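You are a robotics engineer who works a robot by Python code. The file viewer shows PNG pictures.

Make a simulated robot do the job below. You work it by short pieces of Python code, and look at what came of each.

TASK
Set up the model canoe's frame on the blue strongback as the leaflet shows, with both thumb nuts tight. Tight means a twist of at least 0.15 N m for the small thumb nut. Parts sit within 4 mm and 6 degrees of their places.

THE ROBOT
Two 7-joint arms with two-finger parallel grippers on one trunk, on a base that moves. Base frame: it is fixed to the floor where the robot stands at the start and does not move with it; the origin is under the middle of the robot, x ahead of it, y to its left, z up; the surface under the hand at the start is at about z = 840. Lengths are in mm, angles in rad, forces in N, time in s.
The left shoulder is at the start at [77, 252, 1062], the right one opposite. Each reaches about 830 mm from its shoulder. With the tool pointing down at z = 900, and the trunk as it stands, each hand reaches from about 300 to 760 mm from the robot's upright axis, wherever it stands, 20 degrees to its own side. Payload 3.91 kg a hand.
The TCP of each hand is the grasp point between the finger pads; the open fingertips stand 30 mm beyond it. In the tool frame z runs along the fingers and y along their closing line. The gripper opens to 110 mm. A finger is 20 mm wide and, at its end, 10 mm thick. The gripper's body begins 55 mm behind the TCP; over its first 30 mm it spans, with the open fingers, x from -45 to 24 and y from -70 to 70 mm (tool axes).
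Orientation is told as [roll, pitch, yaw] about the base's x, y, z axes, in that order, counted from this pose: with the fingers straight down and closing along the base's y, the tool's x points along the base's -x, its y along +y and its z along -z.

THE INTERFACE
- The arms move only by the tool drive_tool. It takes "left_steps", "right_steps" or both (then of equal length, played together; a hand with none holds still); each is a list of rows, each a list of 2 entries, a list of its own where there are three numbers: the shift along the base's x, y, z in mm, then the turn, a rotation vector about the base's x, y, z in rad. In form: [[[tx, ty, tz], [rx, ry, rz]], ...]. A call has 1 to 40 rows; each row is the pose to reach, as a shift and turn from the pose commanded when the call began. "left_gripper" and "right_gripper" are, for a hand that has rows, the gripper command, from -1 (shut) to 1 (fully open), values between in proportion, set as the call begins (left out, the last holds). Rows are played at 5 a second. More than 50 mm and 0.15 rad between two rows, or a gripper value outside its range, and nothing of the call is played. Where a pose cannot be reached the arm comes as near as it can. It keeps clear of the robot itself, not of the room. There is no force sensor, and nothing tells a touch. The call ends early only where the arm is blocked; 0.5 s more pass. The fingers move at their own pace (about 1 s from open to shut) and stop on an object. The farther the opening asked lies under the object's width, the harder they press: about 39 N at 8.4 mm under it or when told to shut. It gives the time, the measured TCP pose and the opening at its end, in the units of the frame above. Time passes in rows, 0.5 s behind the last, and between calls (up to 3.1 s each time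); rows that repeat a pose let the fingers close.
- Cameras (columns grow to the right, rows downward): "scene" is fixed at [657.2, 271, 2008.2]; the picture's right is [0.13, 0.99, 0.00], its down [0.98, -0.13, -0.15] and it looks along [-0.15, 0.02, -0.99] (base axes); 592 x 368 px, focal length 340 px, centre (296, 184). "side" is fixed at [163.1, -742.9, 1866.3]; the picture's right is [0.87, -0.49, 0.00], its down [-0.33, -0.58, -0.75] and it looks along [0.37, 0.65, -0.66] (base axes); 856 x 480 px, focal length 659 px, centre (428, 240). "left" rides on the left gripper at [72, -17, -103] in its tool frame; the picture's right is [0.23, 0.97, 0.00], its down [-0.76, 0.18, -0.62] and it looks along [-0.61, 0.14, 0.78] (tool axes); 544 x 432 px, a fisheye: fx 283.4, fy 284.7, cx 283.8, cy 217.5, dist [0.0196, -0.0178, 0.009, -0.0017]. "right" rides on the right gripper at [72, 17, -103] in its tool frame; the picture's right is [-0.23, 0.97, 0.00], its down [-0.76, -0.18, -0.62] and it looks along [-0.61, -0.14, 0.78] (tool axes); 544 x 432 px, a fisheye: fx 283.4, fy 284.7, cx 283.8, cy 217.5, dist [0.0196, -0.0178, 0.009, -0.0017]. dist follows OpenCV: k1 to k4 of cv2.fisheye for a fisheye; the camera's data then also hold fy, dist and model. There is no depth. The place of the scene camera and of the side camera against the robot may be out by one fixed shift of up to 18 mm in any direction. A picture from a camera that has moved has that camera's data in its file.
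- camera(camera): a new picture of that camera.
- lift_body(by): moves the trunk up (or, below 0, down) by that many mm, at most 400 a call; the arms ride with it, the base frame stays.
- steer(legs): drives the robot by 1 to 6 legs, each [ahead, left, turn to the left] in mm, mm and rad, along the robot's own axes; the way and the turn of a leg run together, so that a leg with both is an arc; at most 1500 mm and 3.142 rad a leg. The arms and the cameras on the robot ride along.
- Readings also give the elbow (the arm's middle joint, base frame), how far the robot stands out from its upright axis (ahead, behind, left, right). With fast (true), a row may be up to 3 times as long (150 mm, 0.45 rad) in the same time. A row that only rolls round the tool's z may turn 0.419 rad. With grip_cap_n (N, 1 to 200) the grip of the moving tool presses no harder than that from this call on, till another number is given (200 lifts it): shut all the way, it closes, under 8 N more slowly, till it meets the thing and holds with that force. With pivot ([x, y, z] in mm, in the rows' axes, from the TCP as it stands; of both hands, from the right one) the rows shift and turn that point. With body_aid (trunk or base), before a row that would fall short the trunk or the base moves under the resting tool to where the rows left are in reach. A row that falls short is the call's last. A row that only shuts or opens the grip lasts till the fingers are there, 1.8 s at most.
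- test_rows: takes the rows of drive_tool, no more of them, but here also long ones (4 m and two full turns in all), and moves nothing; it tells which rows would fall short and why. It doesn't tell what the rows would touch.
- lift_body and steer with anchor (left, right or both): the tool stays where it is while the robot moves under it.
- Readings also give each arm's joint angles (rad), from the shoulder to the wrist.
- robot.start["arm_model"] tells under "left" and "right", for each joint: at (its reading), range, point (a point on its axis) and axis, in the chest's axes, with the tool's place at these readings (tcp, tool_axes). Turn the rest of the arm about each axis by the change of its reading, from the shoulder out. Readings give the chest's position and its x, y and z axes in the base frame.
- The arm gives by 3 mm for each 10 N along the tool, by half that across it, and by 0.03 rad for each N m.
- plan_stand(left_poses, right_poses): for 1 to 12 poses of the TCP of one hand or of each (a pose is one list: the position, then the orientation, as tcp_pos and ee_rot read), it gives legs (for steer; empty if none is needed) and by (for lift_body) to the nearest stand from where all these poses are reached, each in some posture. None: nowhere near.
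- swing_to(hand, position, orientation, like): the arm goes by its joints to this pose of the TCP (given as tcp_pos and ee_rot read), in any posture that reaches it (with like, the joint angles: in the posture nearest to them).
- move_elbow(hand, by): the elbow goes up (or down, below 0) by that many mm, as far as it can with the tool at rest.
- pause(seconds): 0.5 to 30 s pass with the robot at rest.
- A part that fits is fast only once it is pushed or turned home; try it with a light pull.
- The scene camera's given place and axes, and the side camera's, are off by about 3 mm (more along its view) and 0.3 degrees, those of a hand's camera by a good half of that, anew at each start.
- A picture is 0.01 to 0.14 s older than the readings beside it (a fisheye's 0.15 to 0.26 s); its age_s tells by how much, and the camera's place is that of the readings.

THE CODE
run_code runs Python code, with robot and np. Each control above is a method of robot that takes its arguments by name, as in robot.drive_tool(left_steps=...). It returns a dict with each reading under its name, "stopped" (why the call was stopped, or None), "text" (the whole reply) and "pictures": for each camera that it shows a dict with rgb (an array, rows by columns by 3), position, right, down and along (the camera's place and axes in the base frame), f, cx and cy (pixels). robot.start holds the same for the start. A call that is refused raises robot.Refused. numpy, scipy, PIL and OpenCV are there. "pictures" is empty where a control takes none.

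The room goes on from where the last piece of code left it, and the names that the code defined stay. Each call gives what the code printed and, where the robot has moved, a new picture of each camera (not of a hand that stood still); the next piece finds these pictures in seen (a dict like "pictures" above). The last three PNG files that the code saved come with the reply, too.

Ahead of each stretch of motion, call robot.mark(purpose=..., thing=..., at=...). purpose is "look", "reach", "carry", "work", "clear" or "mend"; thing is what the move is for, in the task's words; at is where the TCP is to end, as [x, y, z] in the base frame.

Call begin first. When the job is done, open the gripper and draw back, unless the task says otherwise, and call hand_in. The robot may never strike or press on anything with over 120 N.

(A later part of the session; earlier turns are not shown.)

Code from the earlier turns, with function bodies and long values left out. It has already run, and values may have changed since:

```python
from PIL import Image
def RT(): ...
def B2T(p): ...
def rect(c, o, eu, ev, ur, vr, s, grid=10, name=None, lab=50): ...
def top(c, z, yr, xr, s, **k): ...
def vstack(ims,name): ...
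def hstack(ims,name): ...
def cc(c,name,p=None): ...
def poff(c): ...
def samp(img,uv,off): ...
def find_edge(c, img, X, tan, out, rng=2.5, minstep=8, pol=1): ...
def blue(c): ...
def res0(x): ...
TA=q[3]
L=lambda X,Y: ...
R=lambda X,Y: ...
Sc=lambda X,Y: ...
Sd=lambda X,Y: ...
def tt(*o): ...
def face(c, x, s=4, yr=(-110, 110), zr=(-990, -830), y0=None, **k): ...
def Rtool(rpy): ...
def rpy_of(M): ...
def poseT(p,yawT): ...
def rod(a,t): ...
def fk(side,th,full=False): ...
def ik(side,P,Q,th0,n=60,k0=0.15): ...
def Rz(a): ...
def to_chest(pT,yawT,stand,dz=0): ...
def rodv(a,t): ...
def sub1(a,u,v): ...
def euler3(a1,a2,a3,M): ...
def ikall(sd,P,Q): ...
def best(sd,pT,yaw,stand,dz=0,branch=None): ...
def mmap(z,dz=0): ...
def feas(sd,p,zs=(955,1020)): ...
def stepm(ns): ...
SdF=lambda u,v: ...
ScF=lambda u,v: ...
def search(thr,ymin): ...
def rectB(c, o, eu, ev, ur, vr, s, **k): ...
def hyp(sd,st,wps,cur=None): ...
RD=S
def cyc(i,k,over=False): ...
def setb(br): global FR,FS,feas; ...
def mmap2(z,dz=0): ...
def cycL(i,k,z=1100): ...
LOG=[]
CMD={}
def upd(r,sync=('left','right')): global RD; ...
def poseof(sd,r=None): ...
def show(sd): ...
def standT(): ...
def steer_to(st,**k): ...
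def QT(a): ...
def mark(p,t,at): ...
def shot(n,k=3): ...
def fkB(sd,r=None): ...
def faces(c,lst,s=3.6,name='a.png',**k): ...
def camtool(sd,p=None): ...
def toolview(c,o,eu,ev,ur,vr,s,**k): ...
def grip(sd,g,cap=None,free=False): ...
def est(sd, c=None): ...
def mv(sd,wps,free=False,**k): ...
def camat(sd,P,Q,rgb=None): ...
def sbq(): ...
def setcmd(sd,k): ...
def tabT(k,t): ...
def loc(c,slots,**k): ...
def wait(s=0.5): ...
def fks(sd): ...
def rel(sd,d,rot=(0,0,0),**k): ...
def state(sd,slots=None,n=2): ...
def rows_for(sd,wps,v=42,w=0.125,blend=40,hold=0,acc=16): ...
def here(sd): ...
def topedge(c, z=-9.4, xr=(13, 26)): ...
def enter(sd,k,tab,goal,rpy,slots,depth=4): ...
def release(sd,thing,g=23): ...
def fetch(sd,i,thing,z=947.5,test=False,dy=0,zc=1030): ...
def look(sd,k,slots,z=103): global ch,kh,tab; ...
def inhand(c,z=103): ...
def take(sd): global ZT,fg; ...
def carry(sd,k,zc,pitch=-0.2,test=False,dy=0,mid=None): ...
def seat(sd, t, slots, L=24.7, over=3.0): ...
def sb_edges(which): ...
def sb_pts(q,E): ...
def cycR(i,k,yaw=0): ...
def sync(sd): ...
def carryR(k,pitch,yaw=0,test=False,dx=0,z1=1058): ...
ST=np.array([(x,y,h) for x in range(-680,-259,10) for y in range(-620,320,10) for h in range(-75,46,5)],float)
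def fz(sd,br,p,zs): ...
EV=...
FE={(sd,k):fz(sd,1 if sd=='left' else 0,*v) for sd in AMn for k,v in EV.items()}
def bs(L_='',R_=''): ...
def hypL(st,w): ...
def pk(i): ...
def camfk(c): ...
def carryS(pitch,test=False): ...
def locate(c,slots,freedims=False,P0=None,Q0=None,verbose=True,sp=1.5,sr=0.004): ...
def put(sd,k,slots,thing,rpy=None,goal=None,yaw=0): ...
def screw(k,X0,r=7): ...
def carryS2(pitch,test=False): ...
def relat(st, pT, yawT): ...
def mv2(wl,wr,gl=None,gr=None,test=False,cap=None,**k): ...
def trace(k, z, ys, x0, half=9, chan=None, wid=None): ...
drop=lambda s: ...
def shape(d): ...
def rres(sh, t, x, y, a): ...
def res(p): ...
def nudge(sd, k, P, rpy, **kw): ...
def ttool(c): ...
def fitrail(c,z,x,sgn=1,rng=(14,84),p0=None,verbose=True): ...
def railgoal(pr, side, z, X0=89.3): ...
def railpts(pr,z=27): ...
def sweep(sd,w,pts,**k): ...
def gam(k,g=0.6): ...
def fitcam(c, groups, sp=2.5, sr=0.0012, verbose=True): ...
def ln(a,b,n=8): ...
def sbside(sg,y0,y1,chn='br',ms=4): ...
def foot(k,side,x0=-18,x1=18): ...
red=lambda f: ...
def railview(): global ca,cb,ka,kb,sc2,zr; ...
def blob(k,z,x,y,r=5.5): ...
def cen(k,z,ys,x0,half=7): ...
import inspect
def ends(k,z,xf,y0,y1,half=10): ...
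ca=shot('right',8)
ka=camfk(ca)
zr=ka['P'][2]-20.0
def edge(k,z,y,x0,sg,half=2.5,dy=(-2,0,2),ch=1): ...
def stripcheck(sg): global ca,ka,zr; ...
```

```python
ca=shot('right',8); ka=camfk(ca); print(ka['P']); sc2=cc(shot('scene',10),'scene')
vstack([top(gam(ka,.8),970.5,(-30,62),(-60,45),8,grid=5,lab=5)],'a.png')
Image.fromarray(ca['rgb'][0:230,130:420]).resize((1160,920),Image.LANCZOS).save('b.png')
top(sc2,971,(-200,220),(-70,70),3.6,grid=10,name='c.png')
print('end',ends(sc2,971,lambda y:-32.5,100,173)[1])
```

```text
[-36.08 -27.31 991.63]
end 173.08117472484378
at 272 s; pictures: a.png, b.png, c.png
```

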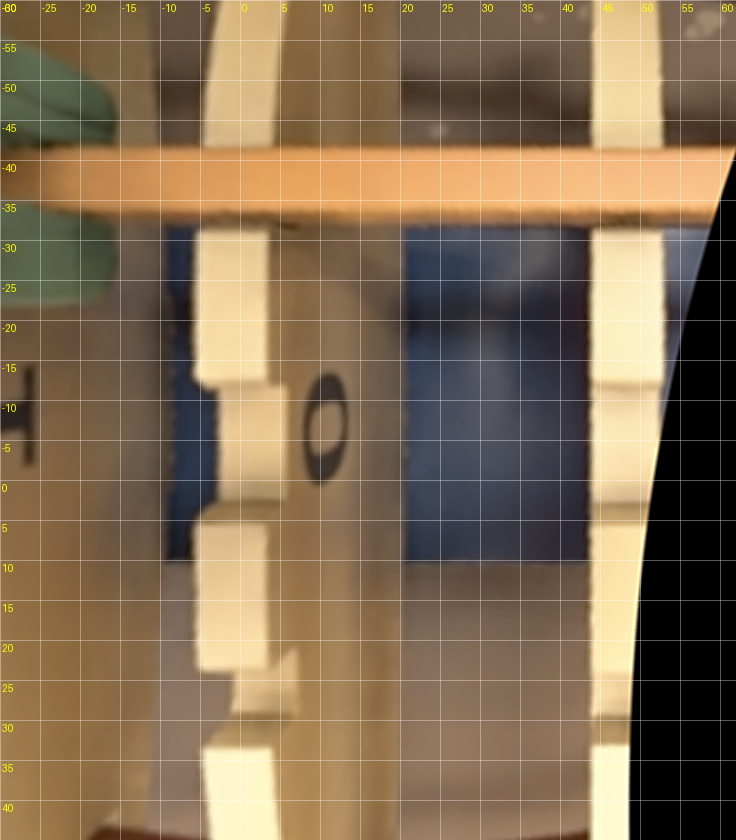

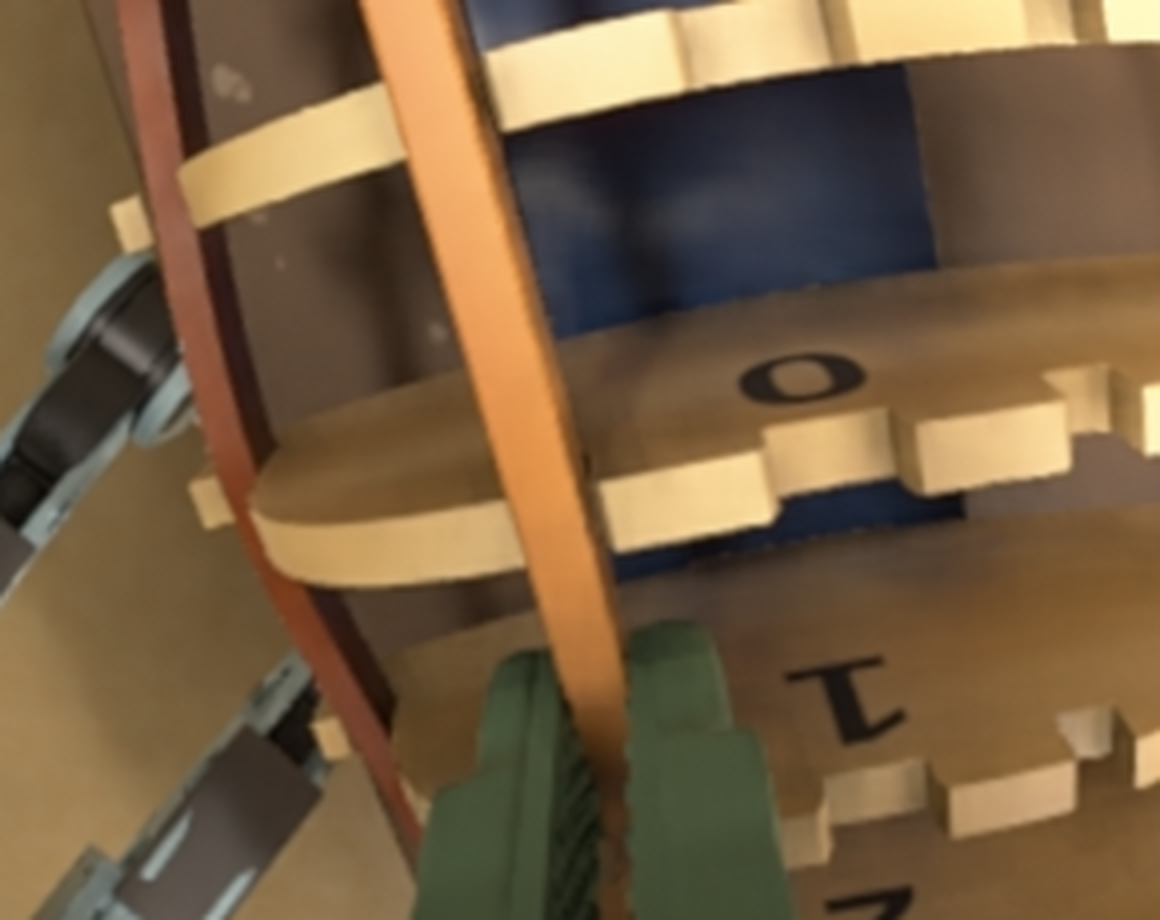

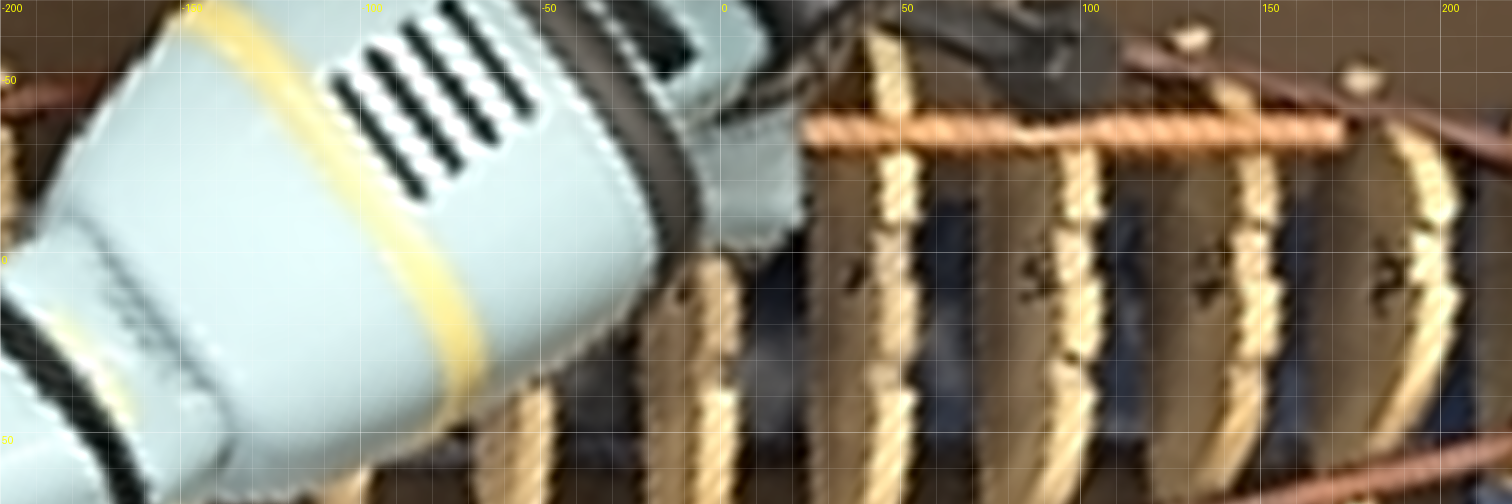

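```python
w=[([-34,-25.7,1030],-90),([150,-165,1015],-90),([305.5,-299.8,925],-90),([305.5,-299.8,890],-90)]
print(mv('right',w,test=True,blend=[22,70,25]))
rows,_=rows_for('right',w,blend=[22,70,25]); print(np.array([B2T(CMD['right'][0]+np.array(r[0])) for r in rows]).round(0))
```

```text
(15, 'every row is in reach')
[[ -34.  -26. 1004.]
 [ -24.  -33. 1028.]
 [   7.  -57. 1027.]
 [  39.  -81. 1024.]
 [  71. -105. 1021.]
 [ 103. -129. 1019.]
 [ 134. -154. 1013.]
 [ 164. -178. 1003.]
 [ 193. -202.  990.]
 [ 221. -226.  974.]
 [ 248. -250.  958.]
 [ 276. -274.  942.]
 [ 301. -296.  924.]
 [ 306. -300.  900.]
 [ 306. -300.  890.]]
at 272 s; pictures: scene, side
```

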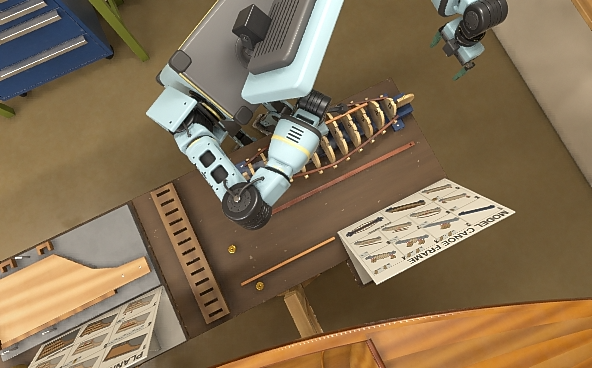

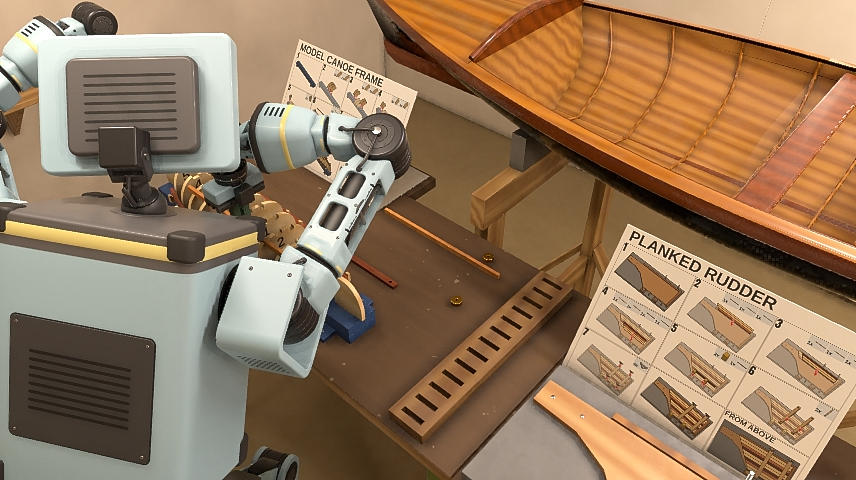

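```python
release('right','near straight strip',g=22)
w=[([-34,-25.7,1045],-90),([150,-165,1015],-90),([305.5,-299.8,925],-90),([305.5,-299.8,890],-90,16)]
mark('reach','far straight strip',[305.5,-300,871.5])
mv('right',w,blend=[22,70,25],hold=1)
```

```text
open 21.9
t276.7 right T [ 306.2  -300.19  891.3 ] rpy [  0.29  -0.06 -89.86] open 21.9 q [ 2.29  1.18 -1.72  1.65 -1.51  1.56 -0.6 ]
    rows 17 off aim [ 0.7  -0.39  1.3 ] [-0.06 -0.29  0.14]
at 277 s; pictures: scene, right, side
```

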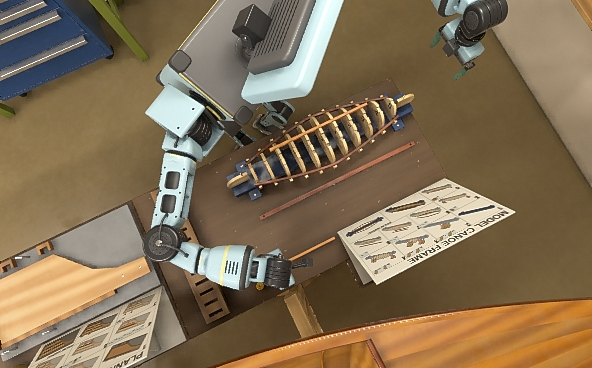

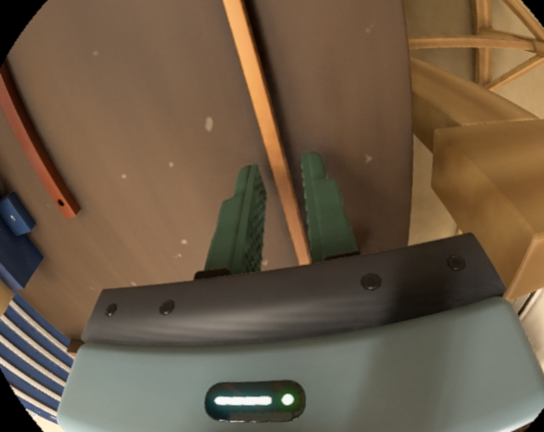

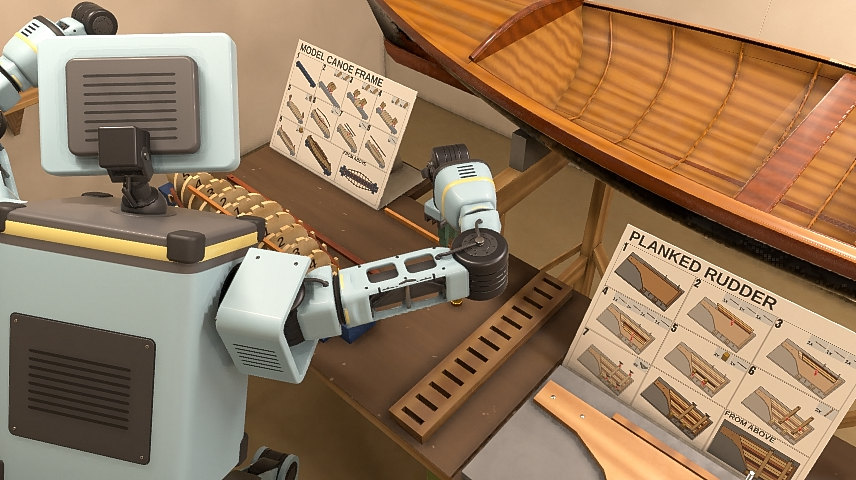

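```python
cr=shot('right',6); kr=camfk(cr); sc=cc(shot('scene',10),'scene'); print(kr['P'],np.degrees(rpy_of(RT().T@kr['Q'])),fks('right'))
ys=np.arange(-370,-225,20.); t3=trace(kr,851,ys,lambda y:303.5,half=9); print(t3); pp=np.polyfit(t3[:,0],t3[:,1],1); print(pp,np.degrees(pp[0]),np.polyval(pp,-300))
print('st2 far end',ends(sc,851,lambda y:305.7,-450,-103)[1])
top(kr,851,(-450,-200),(200,380),4,grid=5,lab=20,name='b.png')
top(sc,971,(-330,330),(-110,110),2.4,grid=10,name='c.png')
print('st1 ends',ends(sc,971,lambda y:-33,-173,173))
```

```text
[ 305.34 -299.75  891.52] [  0.29  -0.06 -89.88] (array([ 304.58, -299.78,  892.37]), array([  0.29,  -0.06, -89.88]))
[[-370.    301.52    8.17   45.79]
 [-350.    302.      9.31   44.29]
 [-330.    302.31    9.27   34.98]
 [-310.    302.1     9.37   32.32]
 [-290.    301.46    7.83   74.48]
 [-270.    301.42    7.82   93.51]
 [-250.    301.48    7.92  112.95]
 [-230.    301.52    7.84  117.45]]
[ -0.   300.67] -0.20142986070749178 301.726508946092
st2 far end -102.43389793903243
st1 ends [-173.3   172.72]
at 277 s; pictures: b.png, c.png
```

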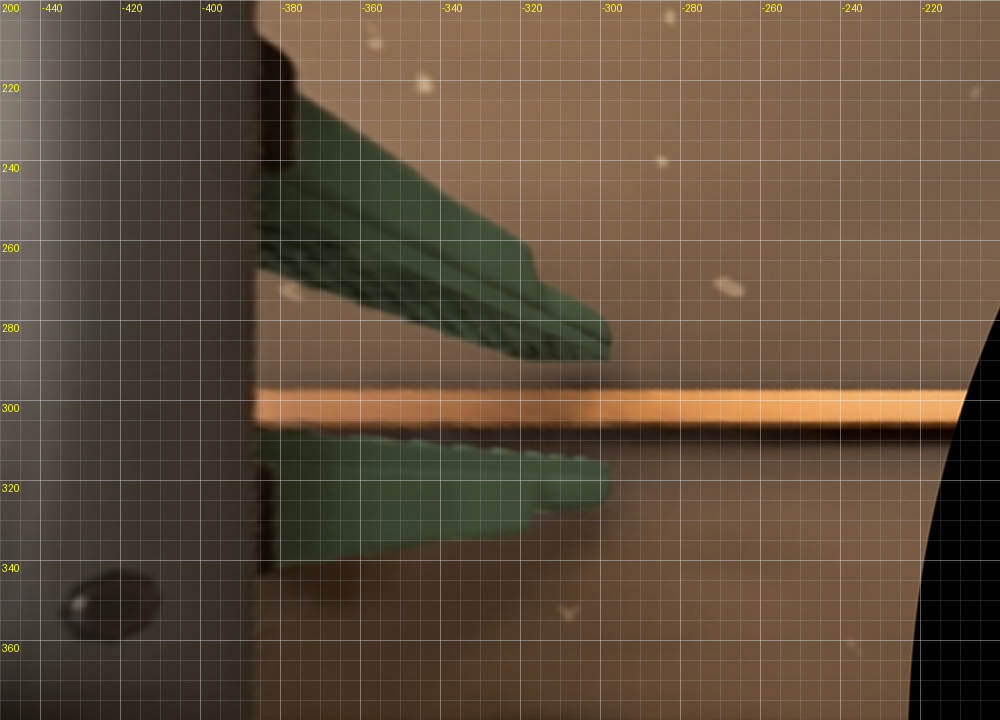

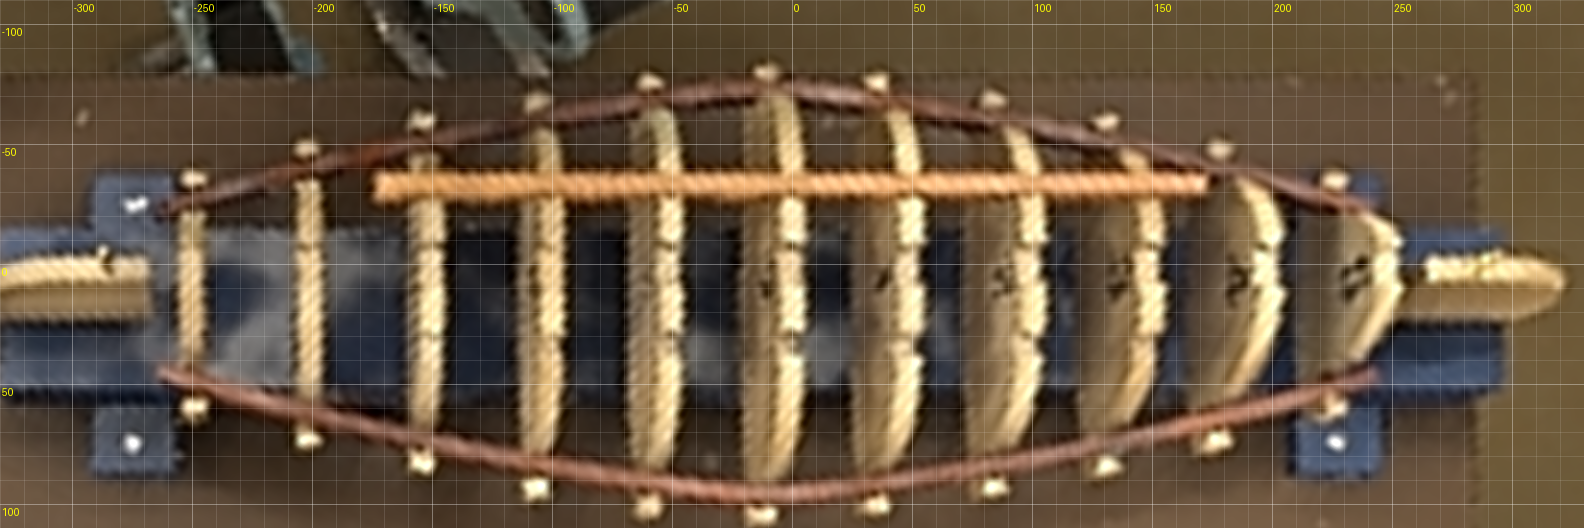

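```python
rel('right',[[-2.7,-0.5,-8],[-2.7,-0.5,-19.4]],v=14,blend=4)
grip('right',0)
print(fks('right'))
if 5<RD['right_opening']<9:
    w=[([301,-298,925],-90),([185,-150,1025],-90),([30.9,-25.0,1030],-90),([30.9,-25.0,1006],-90,12)]
    print(mv('right',w,test=True,blend=[35,60,18]))
    rows,_=rows_for('right',w,blend=[35,60,18]); P_=np.array([B2T(CMD['right'][0]+np.array(r[0])) for r in rows]); print(np.c_[P_,P_[:,1]+198,288+0.59*(P_[:,2]-32-840)-P_[:,0]].round(0))
```

```text
t277.6 right T [ 306.54 -300.73  872.9 ] rpy [  0.29  -0.06 -89.86] open 21.9 q [ 2.26  1.18 -1.73  1.65 -1.53  1.52 -0.6 ]
    rows 2 off aim [ 3.74 -0.43  2.3 ] [-0.06 -0.29  0.14]
t278.1 right T [ 304.17 -300.55  872.7 ] rpy [  0.29  -0.06 -89.86] open 6.8 q [ 2.26  1.18 -1.73  1.65 -1.53  1.52 -0.6 ]
    off aim [ 1.37 -0.25  2.1 ]
(array([ 303.47, -301.17,  873.83]), array([  0.25,  -0.04, -89.92]))
(15, 'every row is in reach')
[[ 302. -300.  885. -102.   -7.]
 [ 300. -296.  913.  -98.   13.]
 [ 283. -275.  941.  -77.   45.]
 [ 261. -248.  959.  -50.   78.]
 [ 240. -220.  978.  -22.  110.]
 [ 218. -193.  996.    5.  143.]
 [ 195. -165. 1012.   33.  176.]
 [ 168. -138. 1022.   60.  208.]
 [ 139. -112. 1026.   86.  240.]
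 [ 108.  -88. 1027.  110.  272.]
 [  77.  -63. 1028.  135.  303.]
 [  52.  -42. 1029.  156.  329.]
 [  35.  -29. 1028.  169.  344.]
 [  31.  -25. 1015.  173.  341.]
 [  31.  -25. 1006.  173.  336.]]
at 278 s; pictures: scene, right, side
```

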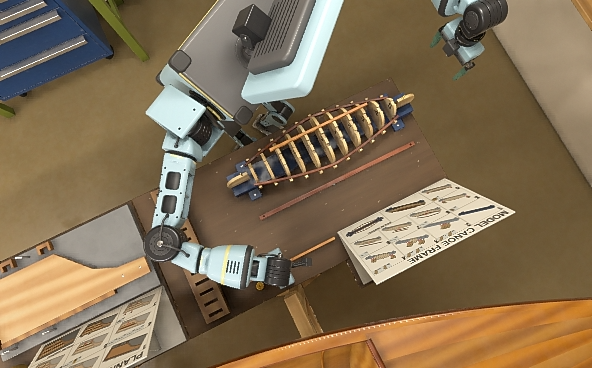

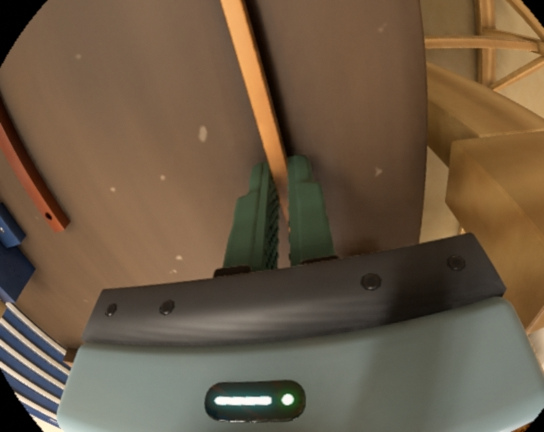

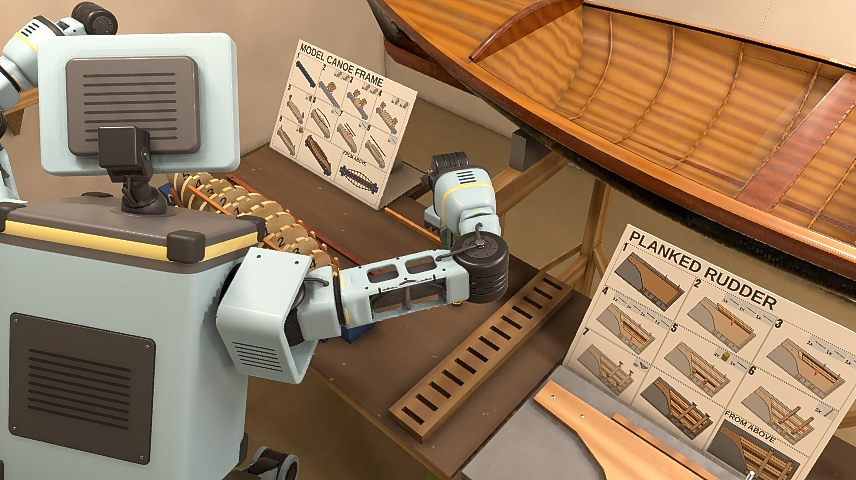

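```python
zg2=fks('right')[0][2]
w=[([299,-301,925],-90),([185,-155,1025],-90),([31.0,-24.7,1031],-90),([31.0,-24.7,1007],-90,12)]
mark('carry','far straight strip',[32.4,-25,994])
mv('right',w,blend=[35,60,18],hold=1)
```

```text
t281.6 right T [  30.85  -25.6  1009.  ] rpy [  0.29  -0.06 -89.86] open 6.8 q [ 2.55  0.45 -1.59  1.96 -1.17  1.58  0.44]
    rows 16 off aim [-0.15 -0.9   2.  ] [-0.06 -0.29  0.14]
at 282 s; pictures: scene, right, side
```

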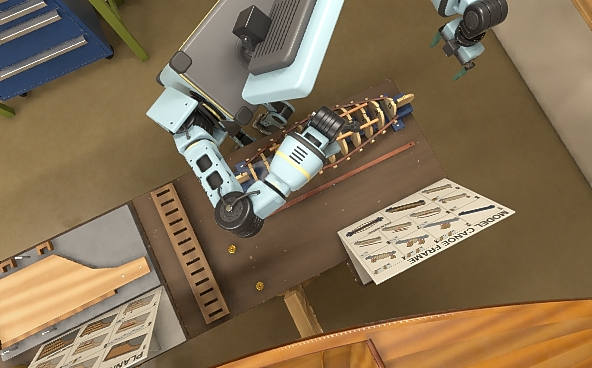

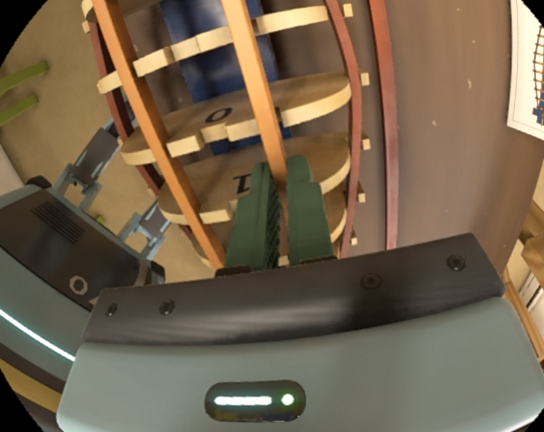

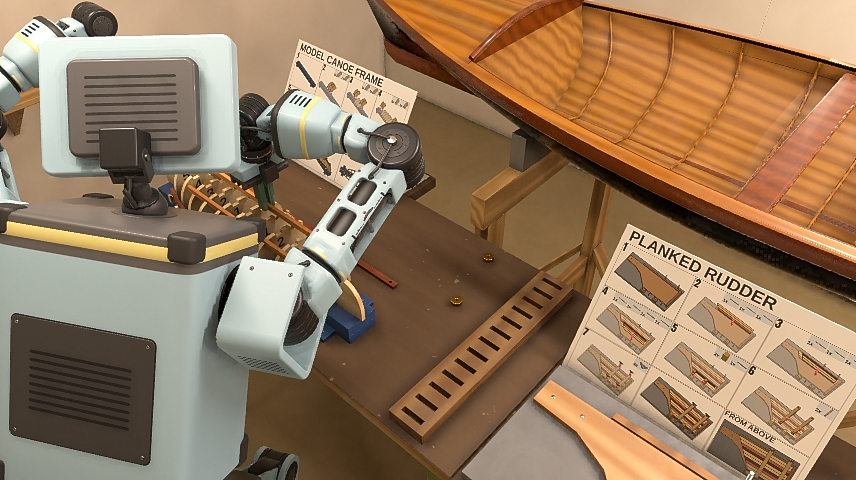

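```python
def stripcheck2():
    global ca,ka,zr,sc2
    ca=shot('right',8); ka=camfk(ca); zr=ka['P'][2]-22.3; print(ka['P'],fks('right')); sc2=cc(shot('scene',10),'scene')
    E=np.array([[edge(ka,970.5,y,x,s) for x,s in ((-31,1),(-12.3,-1),(5.2,1),(23.8,-1))] for y in (-101.5,-51.5,-1.2,47)]); print(E)
    ys=np.arange(-10,56,6.); e=np.array([edge(ka,zr,y,ka['P'][0]-5.2,1,ch=0) for y in ys]); print(e)
    print('strip',np.median(e)+4)
    vstack([top(gam(ka,.8),970.5,(-120,62),(-50,50),7,grid=1,lab=5),top(gam(ka,.8),zr,(-120,62),(15,45),7,grid=1,lab=5)],'a.png')
    top(sc2,zr,(-200,220),(-70,70),3.6,grid=10,name='c.png')
    ys=np.arange(35,168,7.); c=cen(sc2,zr,ys,lambda y:32.5); print(c); pp=np.polyfit(ys,c,1); print(pp,np.degrees(pp[0]),np.polyval(pp,[0,150]))
    print('end',ends(sc2,zr,lambda y:32.5,100,173)[1])
stripcheck2()
```

```text
[  30.43  -25.51 1009.55] (array([  30.35,  -26.6 , 1008.75]), array([  0.29,   0.01, -89.94]))
code121:5: RuntimeWarning: invalid value encountered in scalar divide
  g=sg*np.gradient(gaussian_filter(pr,4)); w=np.clip(g-0.6*g.max(),0,None); return (w*xs).sum()/w.sum()
[[-32.5  -11.49   7.36  23.31]
 [-31.42 -12.81    nan  24.52]
 [-31.33 -12.81   5.31  21.73]
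 [-31.05 -12.63   6.03  21.8 ]]
[25.06 24.99 25.1  25.36 25.09 25.08 25.02 25.07 25.07 25.04 25.44]
strip 29.071063930232647
[32.7  31.46 32.88 33.5  34.3  34.77 36.16 36.42 38.55 38.7  32.74 33.4  34.14 34.22 34.5  32.42 31.3  33.23 33.98]
[-0.   34.45] -0.15965146926201157 [34.45 34.03]
end 174.55877827474504
at 282 s; pictures: a.png, c.png
```

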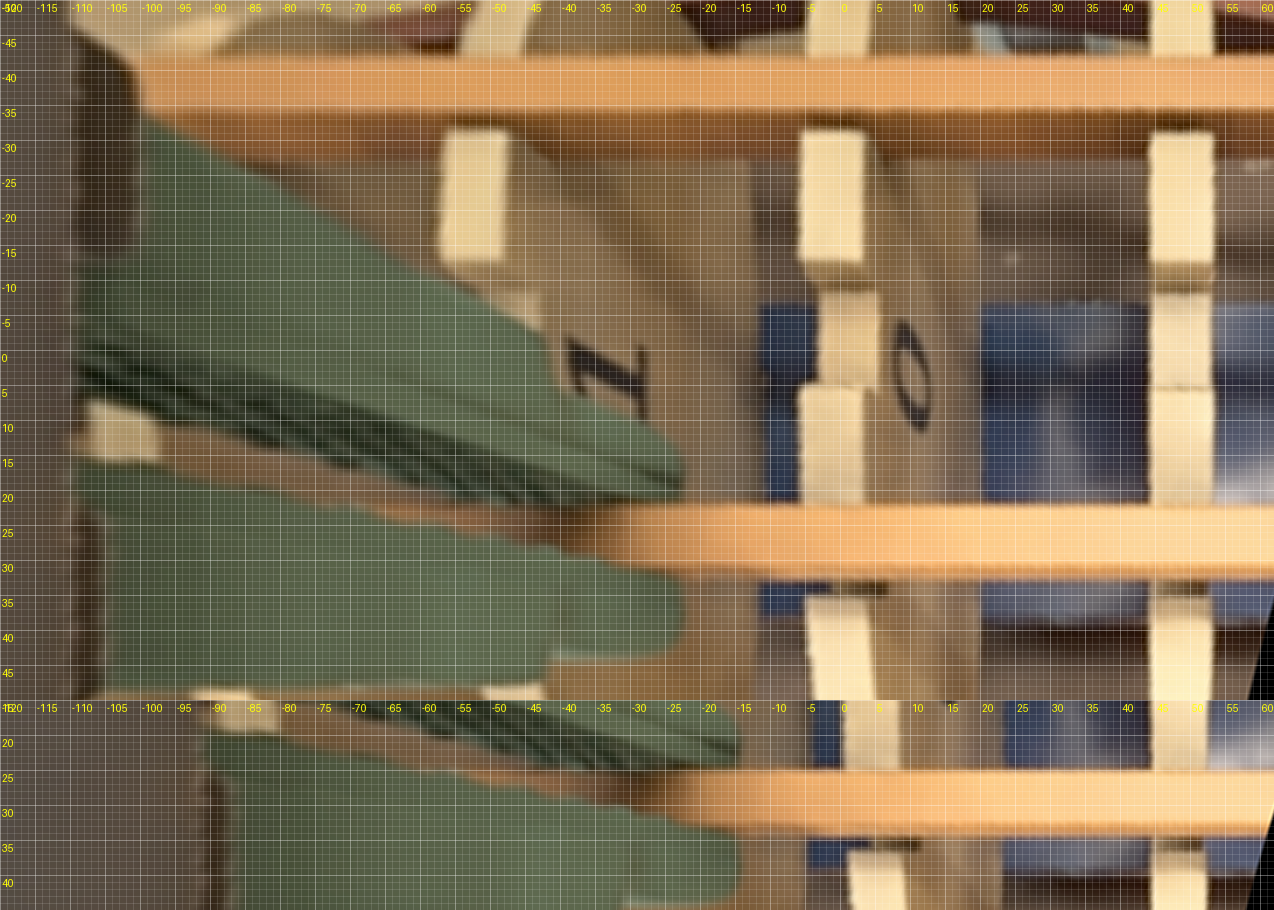

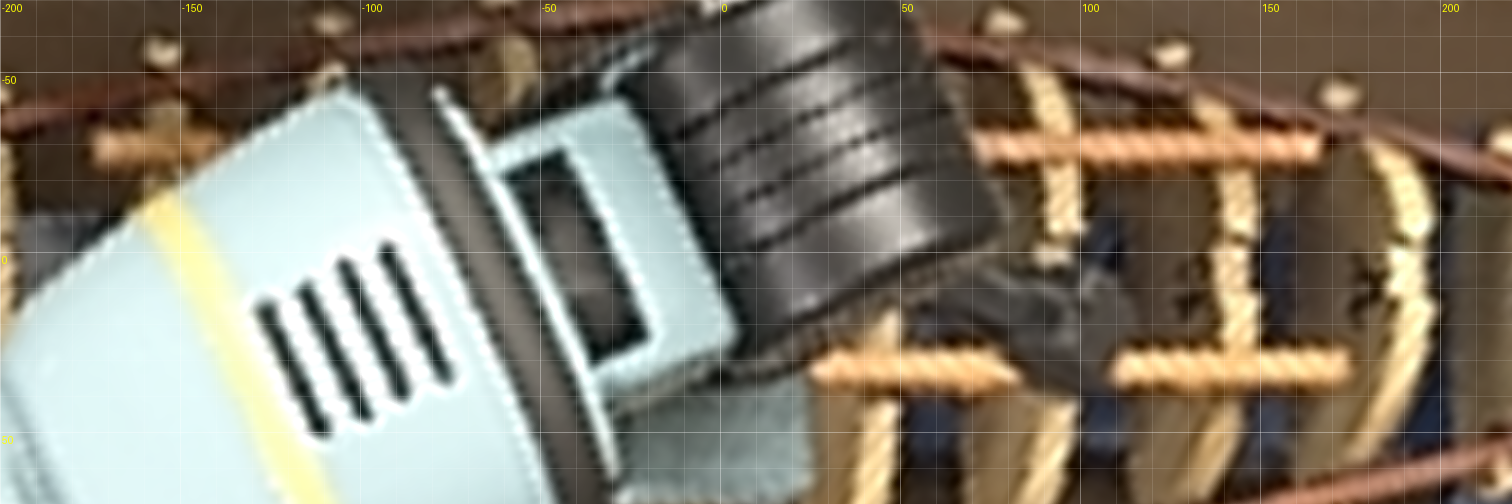

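```python
rel('right',[[0.5,-1.2,-3],[0.6,-1.3,-15.8]],v=4,blend=1.5,hold=1)
print(fks('right'),here('right')[0])
```

```text
t282.9 right T [ 31.19 -26.77 993.5 ] rpy [  0.29  -0.06 -89.86] open 6.8 q [ 2.52  0.45 -1.6   1.98 -1.2   1.56  0.45]
    rows 6 off aim [-0.41 -0.77  2.3 ] [-0.06 -0.29  0.14]
(array([ 30.24, -27.66, 992.73]), array([  0.31,  -0.01, -89.79])) [ 31.6 -26.  991.2]
at 283 s; pictures: scene, right, side
```

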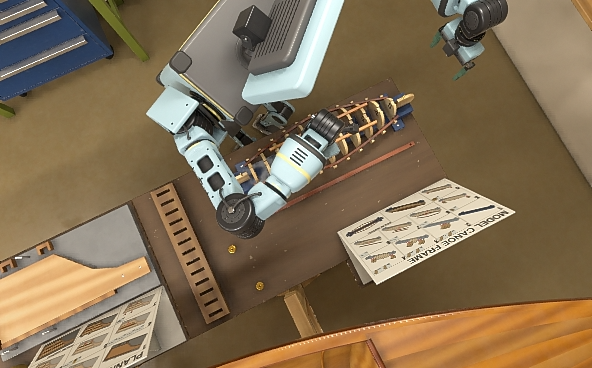

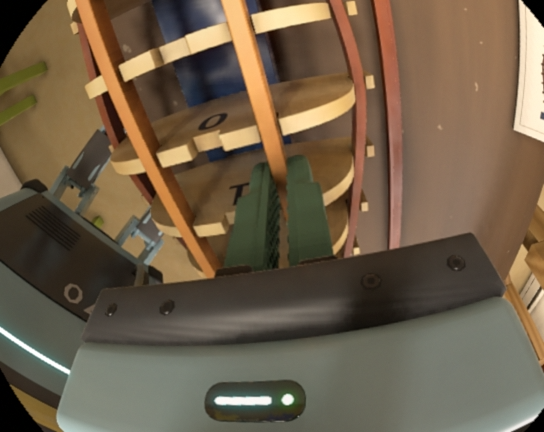

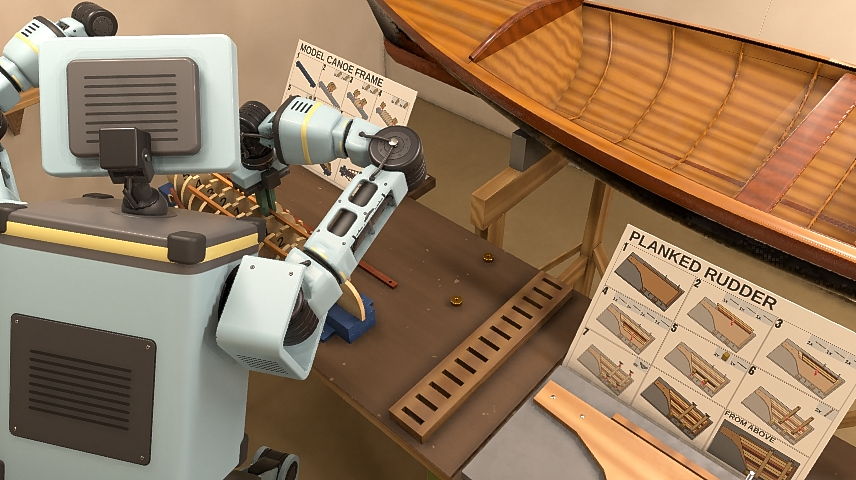

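```python
stripcheck2()
Image.fromarray(ca['rgb'][0:290,60:400]).resize((1190,1015),Image.LANCZOS).save('b.png')
```

```text
[ 30.52 -27.   993.32] (array([ 30.24, -27.66, 992.73]), array([  0.31,  -0.01, -89.79]))
[[-31.77 -11.51   7.09  21.78]
 [-29.97 -11.92   5.18  24.05]
 [-30.02 -11.94   5.74  24.15]
 [-30.09 -12.07   6.19  24.32]]
[25.07 25.28 25.35 25.14 25.08 25.02 25.   25.04 25.03 25.13 25.32]
strip 29.079590919007384
[33.3  33.21 32.67 32.9  33.27 33.51 34.79 36.43 38.5  38.36 36.55 34.58 34.47 33.97 34.08 34.53 33.21 33.48 34.41]
[ 0.01 33.93] 0.35848450052450564 [33.93 34.86]
end 173.3261598033039
at 283 s; pictures: a.png, c.png, b.png
```

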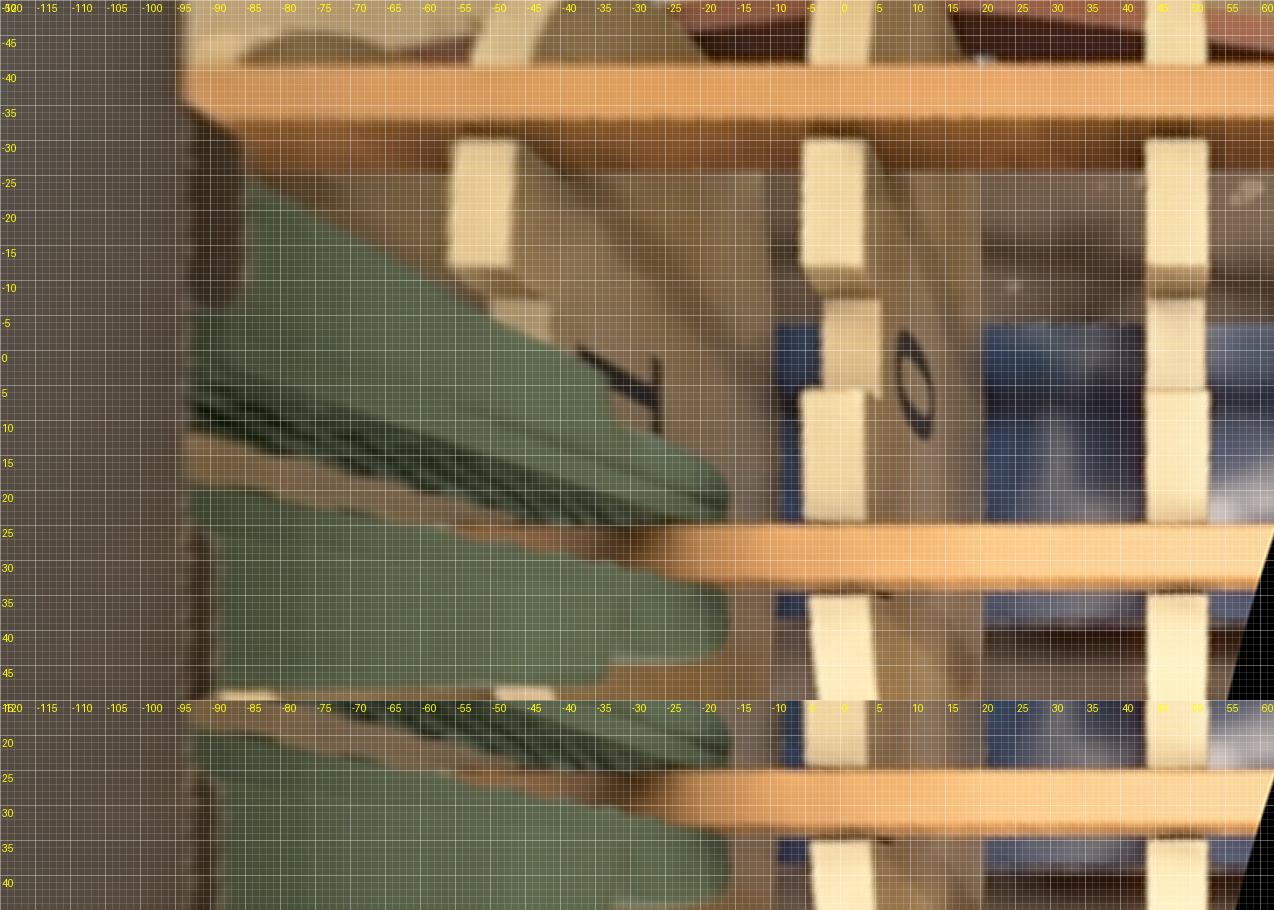

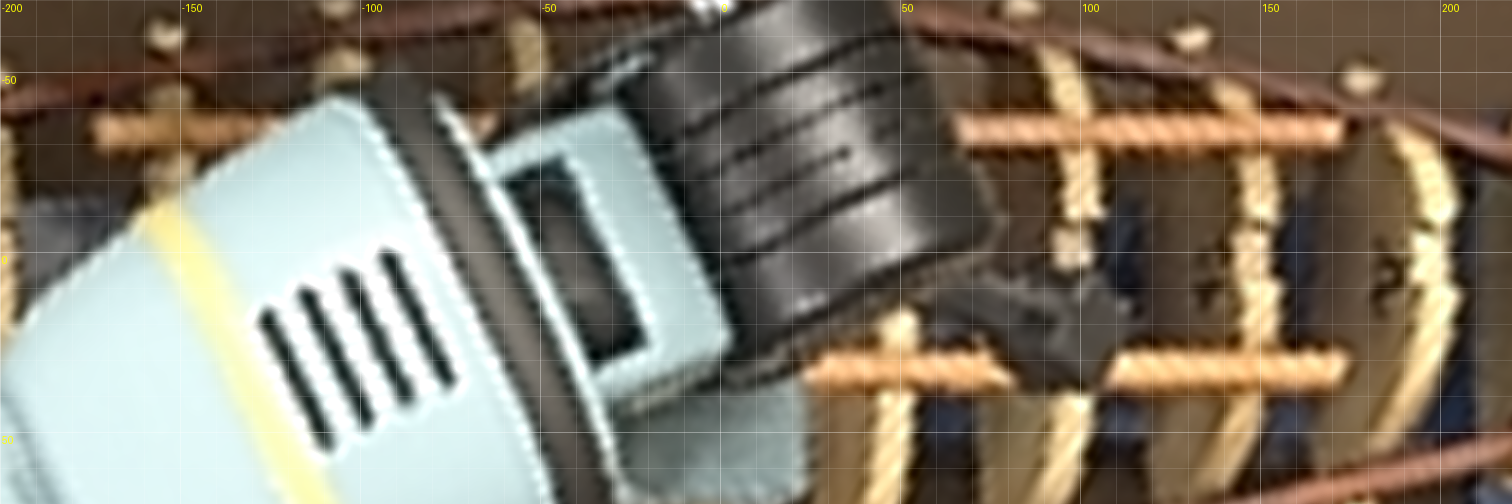

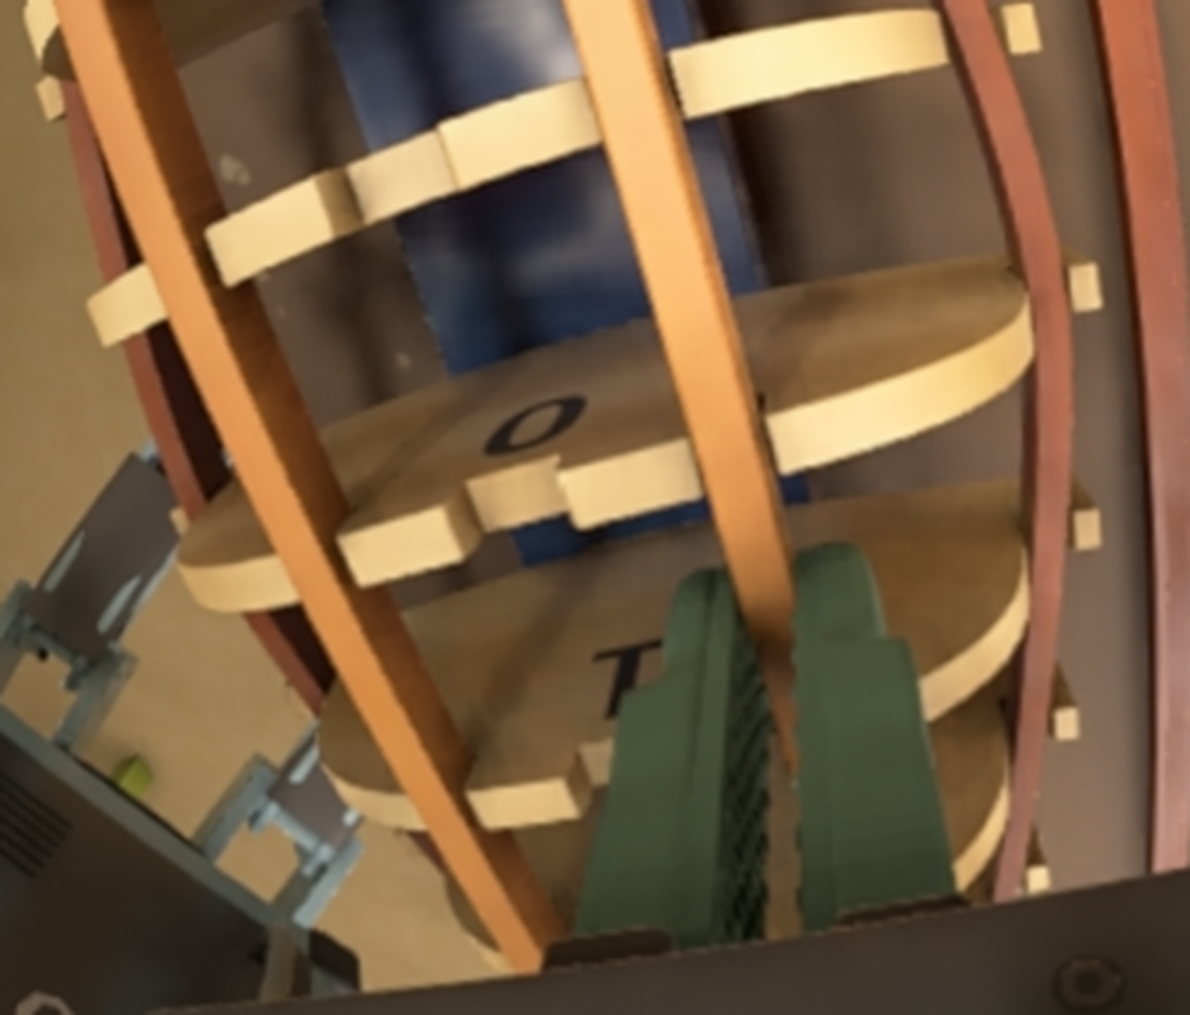

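```python
print(EV if len(str(EV))<5000 else list(EV.keys()))
print(sorted(set(k for k in FE)))
print(ST.shape, ST.min(0), ST.max(0))
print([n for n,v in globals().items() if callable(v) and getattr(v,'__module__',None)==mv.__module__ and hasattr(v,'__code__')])
print(RD['text'])
```

```text
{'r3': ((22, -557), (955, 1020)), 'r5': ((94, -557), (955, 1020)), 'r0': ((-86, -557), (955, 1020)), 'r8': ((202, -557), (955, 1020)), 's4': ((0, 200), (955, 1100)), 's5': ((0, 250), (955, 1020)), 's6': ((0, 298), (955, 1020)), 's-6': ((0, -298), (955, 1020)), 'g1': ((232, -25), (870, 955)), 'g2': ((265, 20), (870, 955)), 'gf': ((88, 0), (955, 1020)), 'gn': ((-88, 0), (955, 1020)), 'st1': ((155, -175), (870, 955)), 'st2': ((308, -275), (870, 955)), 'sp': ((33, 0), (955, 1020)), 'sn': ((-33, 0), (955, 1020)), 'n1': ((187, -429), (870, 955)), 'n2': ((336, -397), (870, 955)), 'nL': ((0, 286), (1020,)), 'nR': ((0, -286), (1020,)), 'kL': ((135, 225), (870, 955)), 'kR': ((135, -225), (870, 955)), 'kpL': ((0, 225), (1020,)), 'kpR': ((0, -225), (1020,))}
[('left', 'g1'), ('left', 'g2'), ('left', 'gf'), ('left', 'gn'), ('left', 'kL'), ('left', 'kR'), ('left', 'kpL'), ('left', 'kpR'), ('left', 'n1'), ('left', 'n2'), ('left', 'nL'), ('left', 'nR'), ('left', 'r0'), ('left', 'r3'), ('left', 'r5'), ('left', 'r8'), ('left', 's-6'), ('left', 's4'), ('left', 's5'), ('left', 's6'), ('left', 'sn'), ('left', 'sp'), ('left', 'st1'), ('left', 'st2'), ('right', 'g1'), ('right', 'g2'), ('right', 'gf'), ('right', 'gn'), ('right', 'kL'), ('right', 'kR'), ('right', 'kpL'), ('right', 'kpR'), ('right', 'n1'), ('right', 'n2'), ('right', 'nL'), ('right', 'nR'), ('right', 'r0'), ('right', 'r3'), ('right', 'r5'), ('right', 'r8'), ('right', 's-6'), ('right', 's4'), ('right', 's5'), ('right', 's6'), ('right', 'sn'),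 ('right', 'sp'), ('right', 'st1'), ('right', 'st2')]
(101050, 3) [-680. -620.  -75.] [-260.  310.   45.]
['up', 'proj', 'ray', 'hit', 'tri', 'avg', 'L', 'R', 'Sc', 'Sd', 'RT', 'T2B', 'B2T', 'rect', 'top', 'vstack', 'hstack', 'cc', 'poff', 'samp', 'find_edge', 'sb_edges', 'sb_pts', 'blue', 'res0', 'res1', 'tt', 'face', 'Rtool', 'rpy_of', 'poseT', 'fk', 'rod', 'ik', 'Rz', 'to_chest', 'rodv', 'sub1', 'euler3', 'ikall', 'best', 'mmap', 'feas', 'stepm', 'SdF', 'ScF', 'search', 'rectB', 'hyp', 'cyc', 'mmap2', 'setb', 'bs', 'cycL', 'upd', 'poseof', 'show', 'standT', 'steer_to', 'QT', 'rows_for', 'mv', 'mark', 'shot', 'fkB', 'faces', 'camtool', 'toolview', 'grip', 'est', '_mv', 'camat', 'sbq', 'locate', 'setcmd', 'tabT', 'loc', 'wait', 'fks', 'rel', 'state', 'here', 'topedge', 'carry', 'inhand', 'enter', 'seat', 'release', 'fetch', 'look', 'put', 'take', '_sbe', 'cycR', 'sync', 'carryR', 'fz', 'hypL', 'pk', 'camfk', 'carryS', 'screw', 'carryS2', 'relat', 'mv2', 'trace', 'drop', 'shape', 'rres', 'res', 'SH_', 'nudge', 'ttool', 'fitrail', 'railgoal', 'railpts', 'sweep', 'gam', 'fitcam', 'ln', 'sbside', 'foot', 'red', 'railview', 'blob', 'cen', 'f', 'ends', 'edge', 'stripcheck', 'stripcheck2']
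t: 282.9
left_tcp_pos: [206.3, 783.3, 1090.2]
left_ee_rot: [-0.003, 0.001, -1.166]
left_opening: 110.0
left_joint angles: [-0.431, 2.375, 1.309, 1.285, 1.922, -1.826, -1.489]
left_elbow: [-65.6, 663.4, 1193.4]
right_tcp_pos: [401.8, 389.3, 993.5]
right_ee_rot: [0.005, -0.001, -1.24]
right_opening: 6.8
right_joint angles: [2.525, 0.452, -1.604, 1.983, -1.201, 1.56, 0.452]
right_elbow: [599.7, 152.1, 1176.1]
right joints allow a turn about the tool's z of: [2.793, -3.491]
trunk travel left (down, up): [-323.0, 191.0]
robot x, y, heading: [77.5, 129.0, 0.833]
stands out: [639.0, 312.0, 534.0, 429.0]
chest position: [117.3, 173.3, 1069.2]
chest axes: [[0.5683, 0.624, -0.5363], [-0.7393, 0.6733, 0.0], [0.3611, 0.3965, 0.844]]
at 283 s; pictures: none, as the robot has not moved
```

```python
last=None
for r in LOG:
    if 'robot x, y, heading' not in r: continue
    x,y,h=r['robot x, y, heading']; p=B2T([x,y,0]); s=np.array([p[0],p[1],np.degrees(h-TA)])
    if last is None or np.abs(s-last).max()>3: print(r['t'],s,r['stopped']); last=s
bs('kL kpL','kR kpR nR n1 n2'); bs('kL kpL','kR kpR nR n1'); bs('kL kpL','kR kpR'); bs('','nL'); bs('nL n1',''); bs('','nR n1 n2')
import re
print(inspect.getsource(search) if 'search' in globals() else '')
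sc=cc(shot('scene',6),'scene'); top(sc,839,(-900,900),(-900,500),0.8,grid=50,lab=100,name='a.png')
```

```text
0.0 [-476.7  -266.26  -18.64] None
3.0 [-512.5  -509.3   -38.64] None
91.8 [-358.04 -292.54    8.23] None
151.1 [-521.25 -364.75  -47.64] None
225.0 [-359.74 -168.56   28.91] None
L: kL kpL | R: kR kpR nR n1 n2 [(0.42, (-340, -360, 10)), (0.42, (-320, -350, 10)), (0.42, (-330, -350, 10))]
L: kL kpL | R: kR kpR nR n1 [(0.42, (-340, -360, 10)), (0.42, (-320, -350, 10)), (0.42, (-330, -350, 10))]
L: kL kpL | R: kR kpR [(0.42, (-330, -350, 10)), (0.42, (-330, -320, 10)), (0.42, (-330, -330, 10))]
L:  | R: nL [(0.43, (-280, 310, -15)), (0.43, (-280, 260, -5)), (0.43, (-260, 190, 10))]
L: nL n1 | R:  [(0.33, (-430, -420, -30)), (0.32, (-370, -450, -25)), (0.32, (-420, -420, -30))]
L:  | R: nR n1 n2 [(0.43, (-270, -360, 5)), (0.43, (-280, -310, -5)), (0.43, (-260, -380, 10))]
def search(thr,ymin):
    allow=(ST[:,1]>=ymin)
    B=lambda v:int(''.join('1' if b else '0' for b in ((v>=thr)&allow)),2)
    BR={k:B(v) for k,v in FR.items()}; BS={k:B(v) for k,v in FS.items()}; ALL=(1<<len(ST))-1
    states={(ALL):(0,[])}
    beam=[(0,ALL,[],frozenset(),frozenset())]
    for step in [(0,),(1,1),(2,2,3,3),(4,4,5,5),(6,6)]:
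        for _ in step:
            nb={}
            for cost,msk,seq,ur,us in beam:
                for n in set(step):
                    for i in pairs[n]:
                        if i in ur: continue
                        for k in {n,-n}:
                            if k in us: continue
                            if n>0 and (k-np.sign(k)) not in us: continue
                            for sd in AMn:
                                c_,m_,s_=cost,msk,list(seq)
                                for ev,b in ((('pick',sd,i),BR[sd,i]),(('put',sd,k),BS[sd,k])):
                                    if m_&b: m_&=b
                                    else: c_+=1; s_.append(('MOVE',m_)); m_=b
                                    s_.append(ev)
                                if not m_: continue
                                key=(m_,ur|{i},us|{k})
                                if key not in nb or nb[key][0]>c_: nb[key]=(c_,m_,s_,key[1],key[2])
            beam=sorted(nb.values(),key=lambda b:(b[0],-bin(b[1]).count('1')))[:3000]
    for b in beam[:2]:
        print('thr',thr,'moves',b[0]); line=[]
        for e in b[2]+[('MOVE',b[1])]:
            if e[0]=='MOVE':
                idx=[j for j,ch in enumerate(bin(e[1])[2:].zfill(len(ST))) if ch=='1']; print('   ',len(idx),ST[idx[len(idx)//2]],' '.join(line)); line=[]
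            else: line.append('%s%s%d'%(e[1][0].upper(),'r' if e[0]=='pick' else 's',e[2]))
at 283 s; pictures: a.png
```

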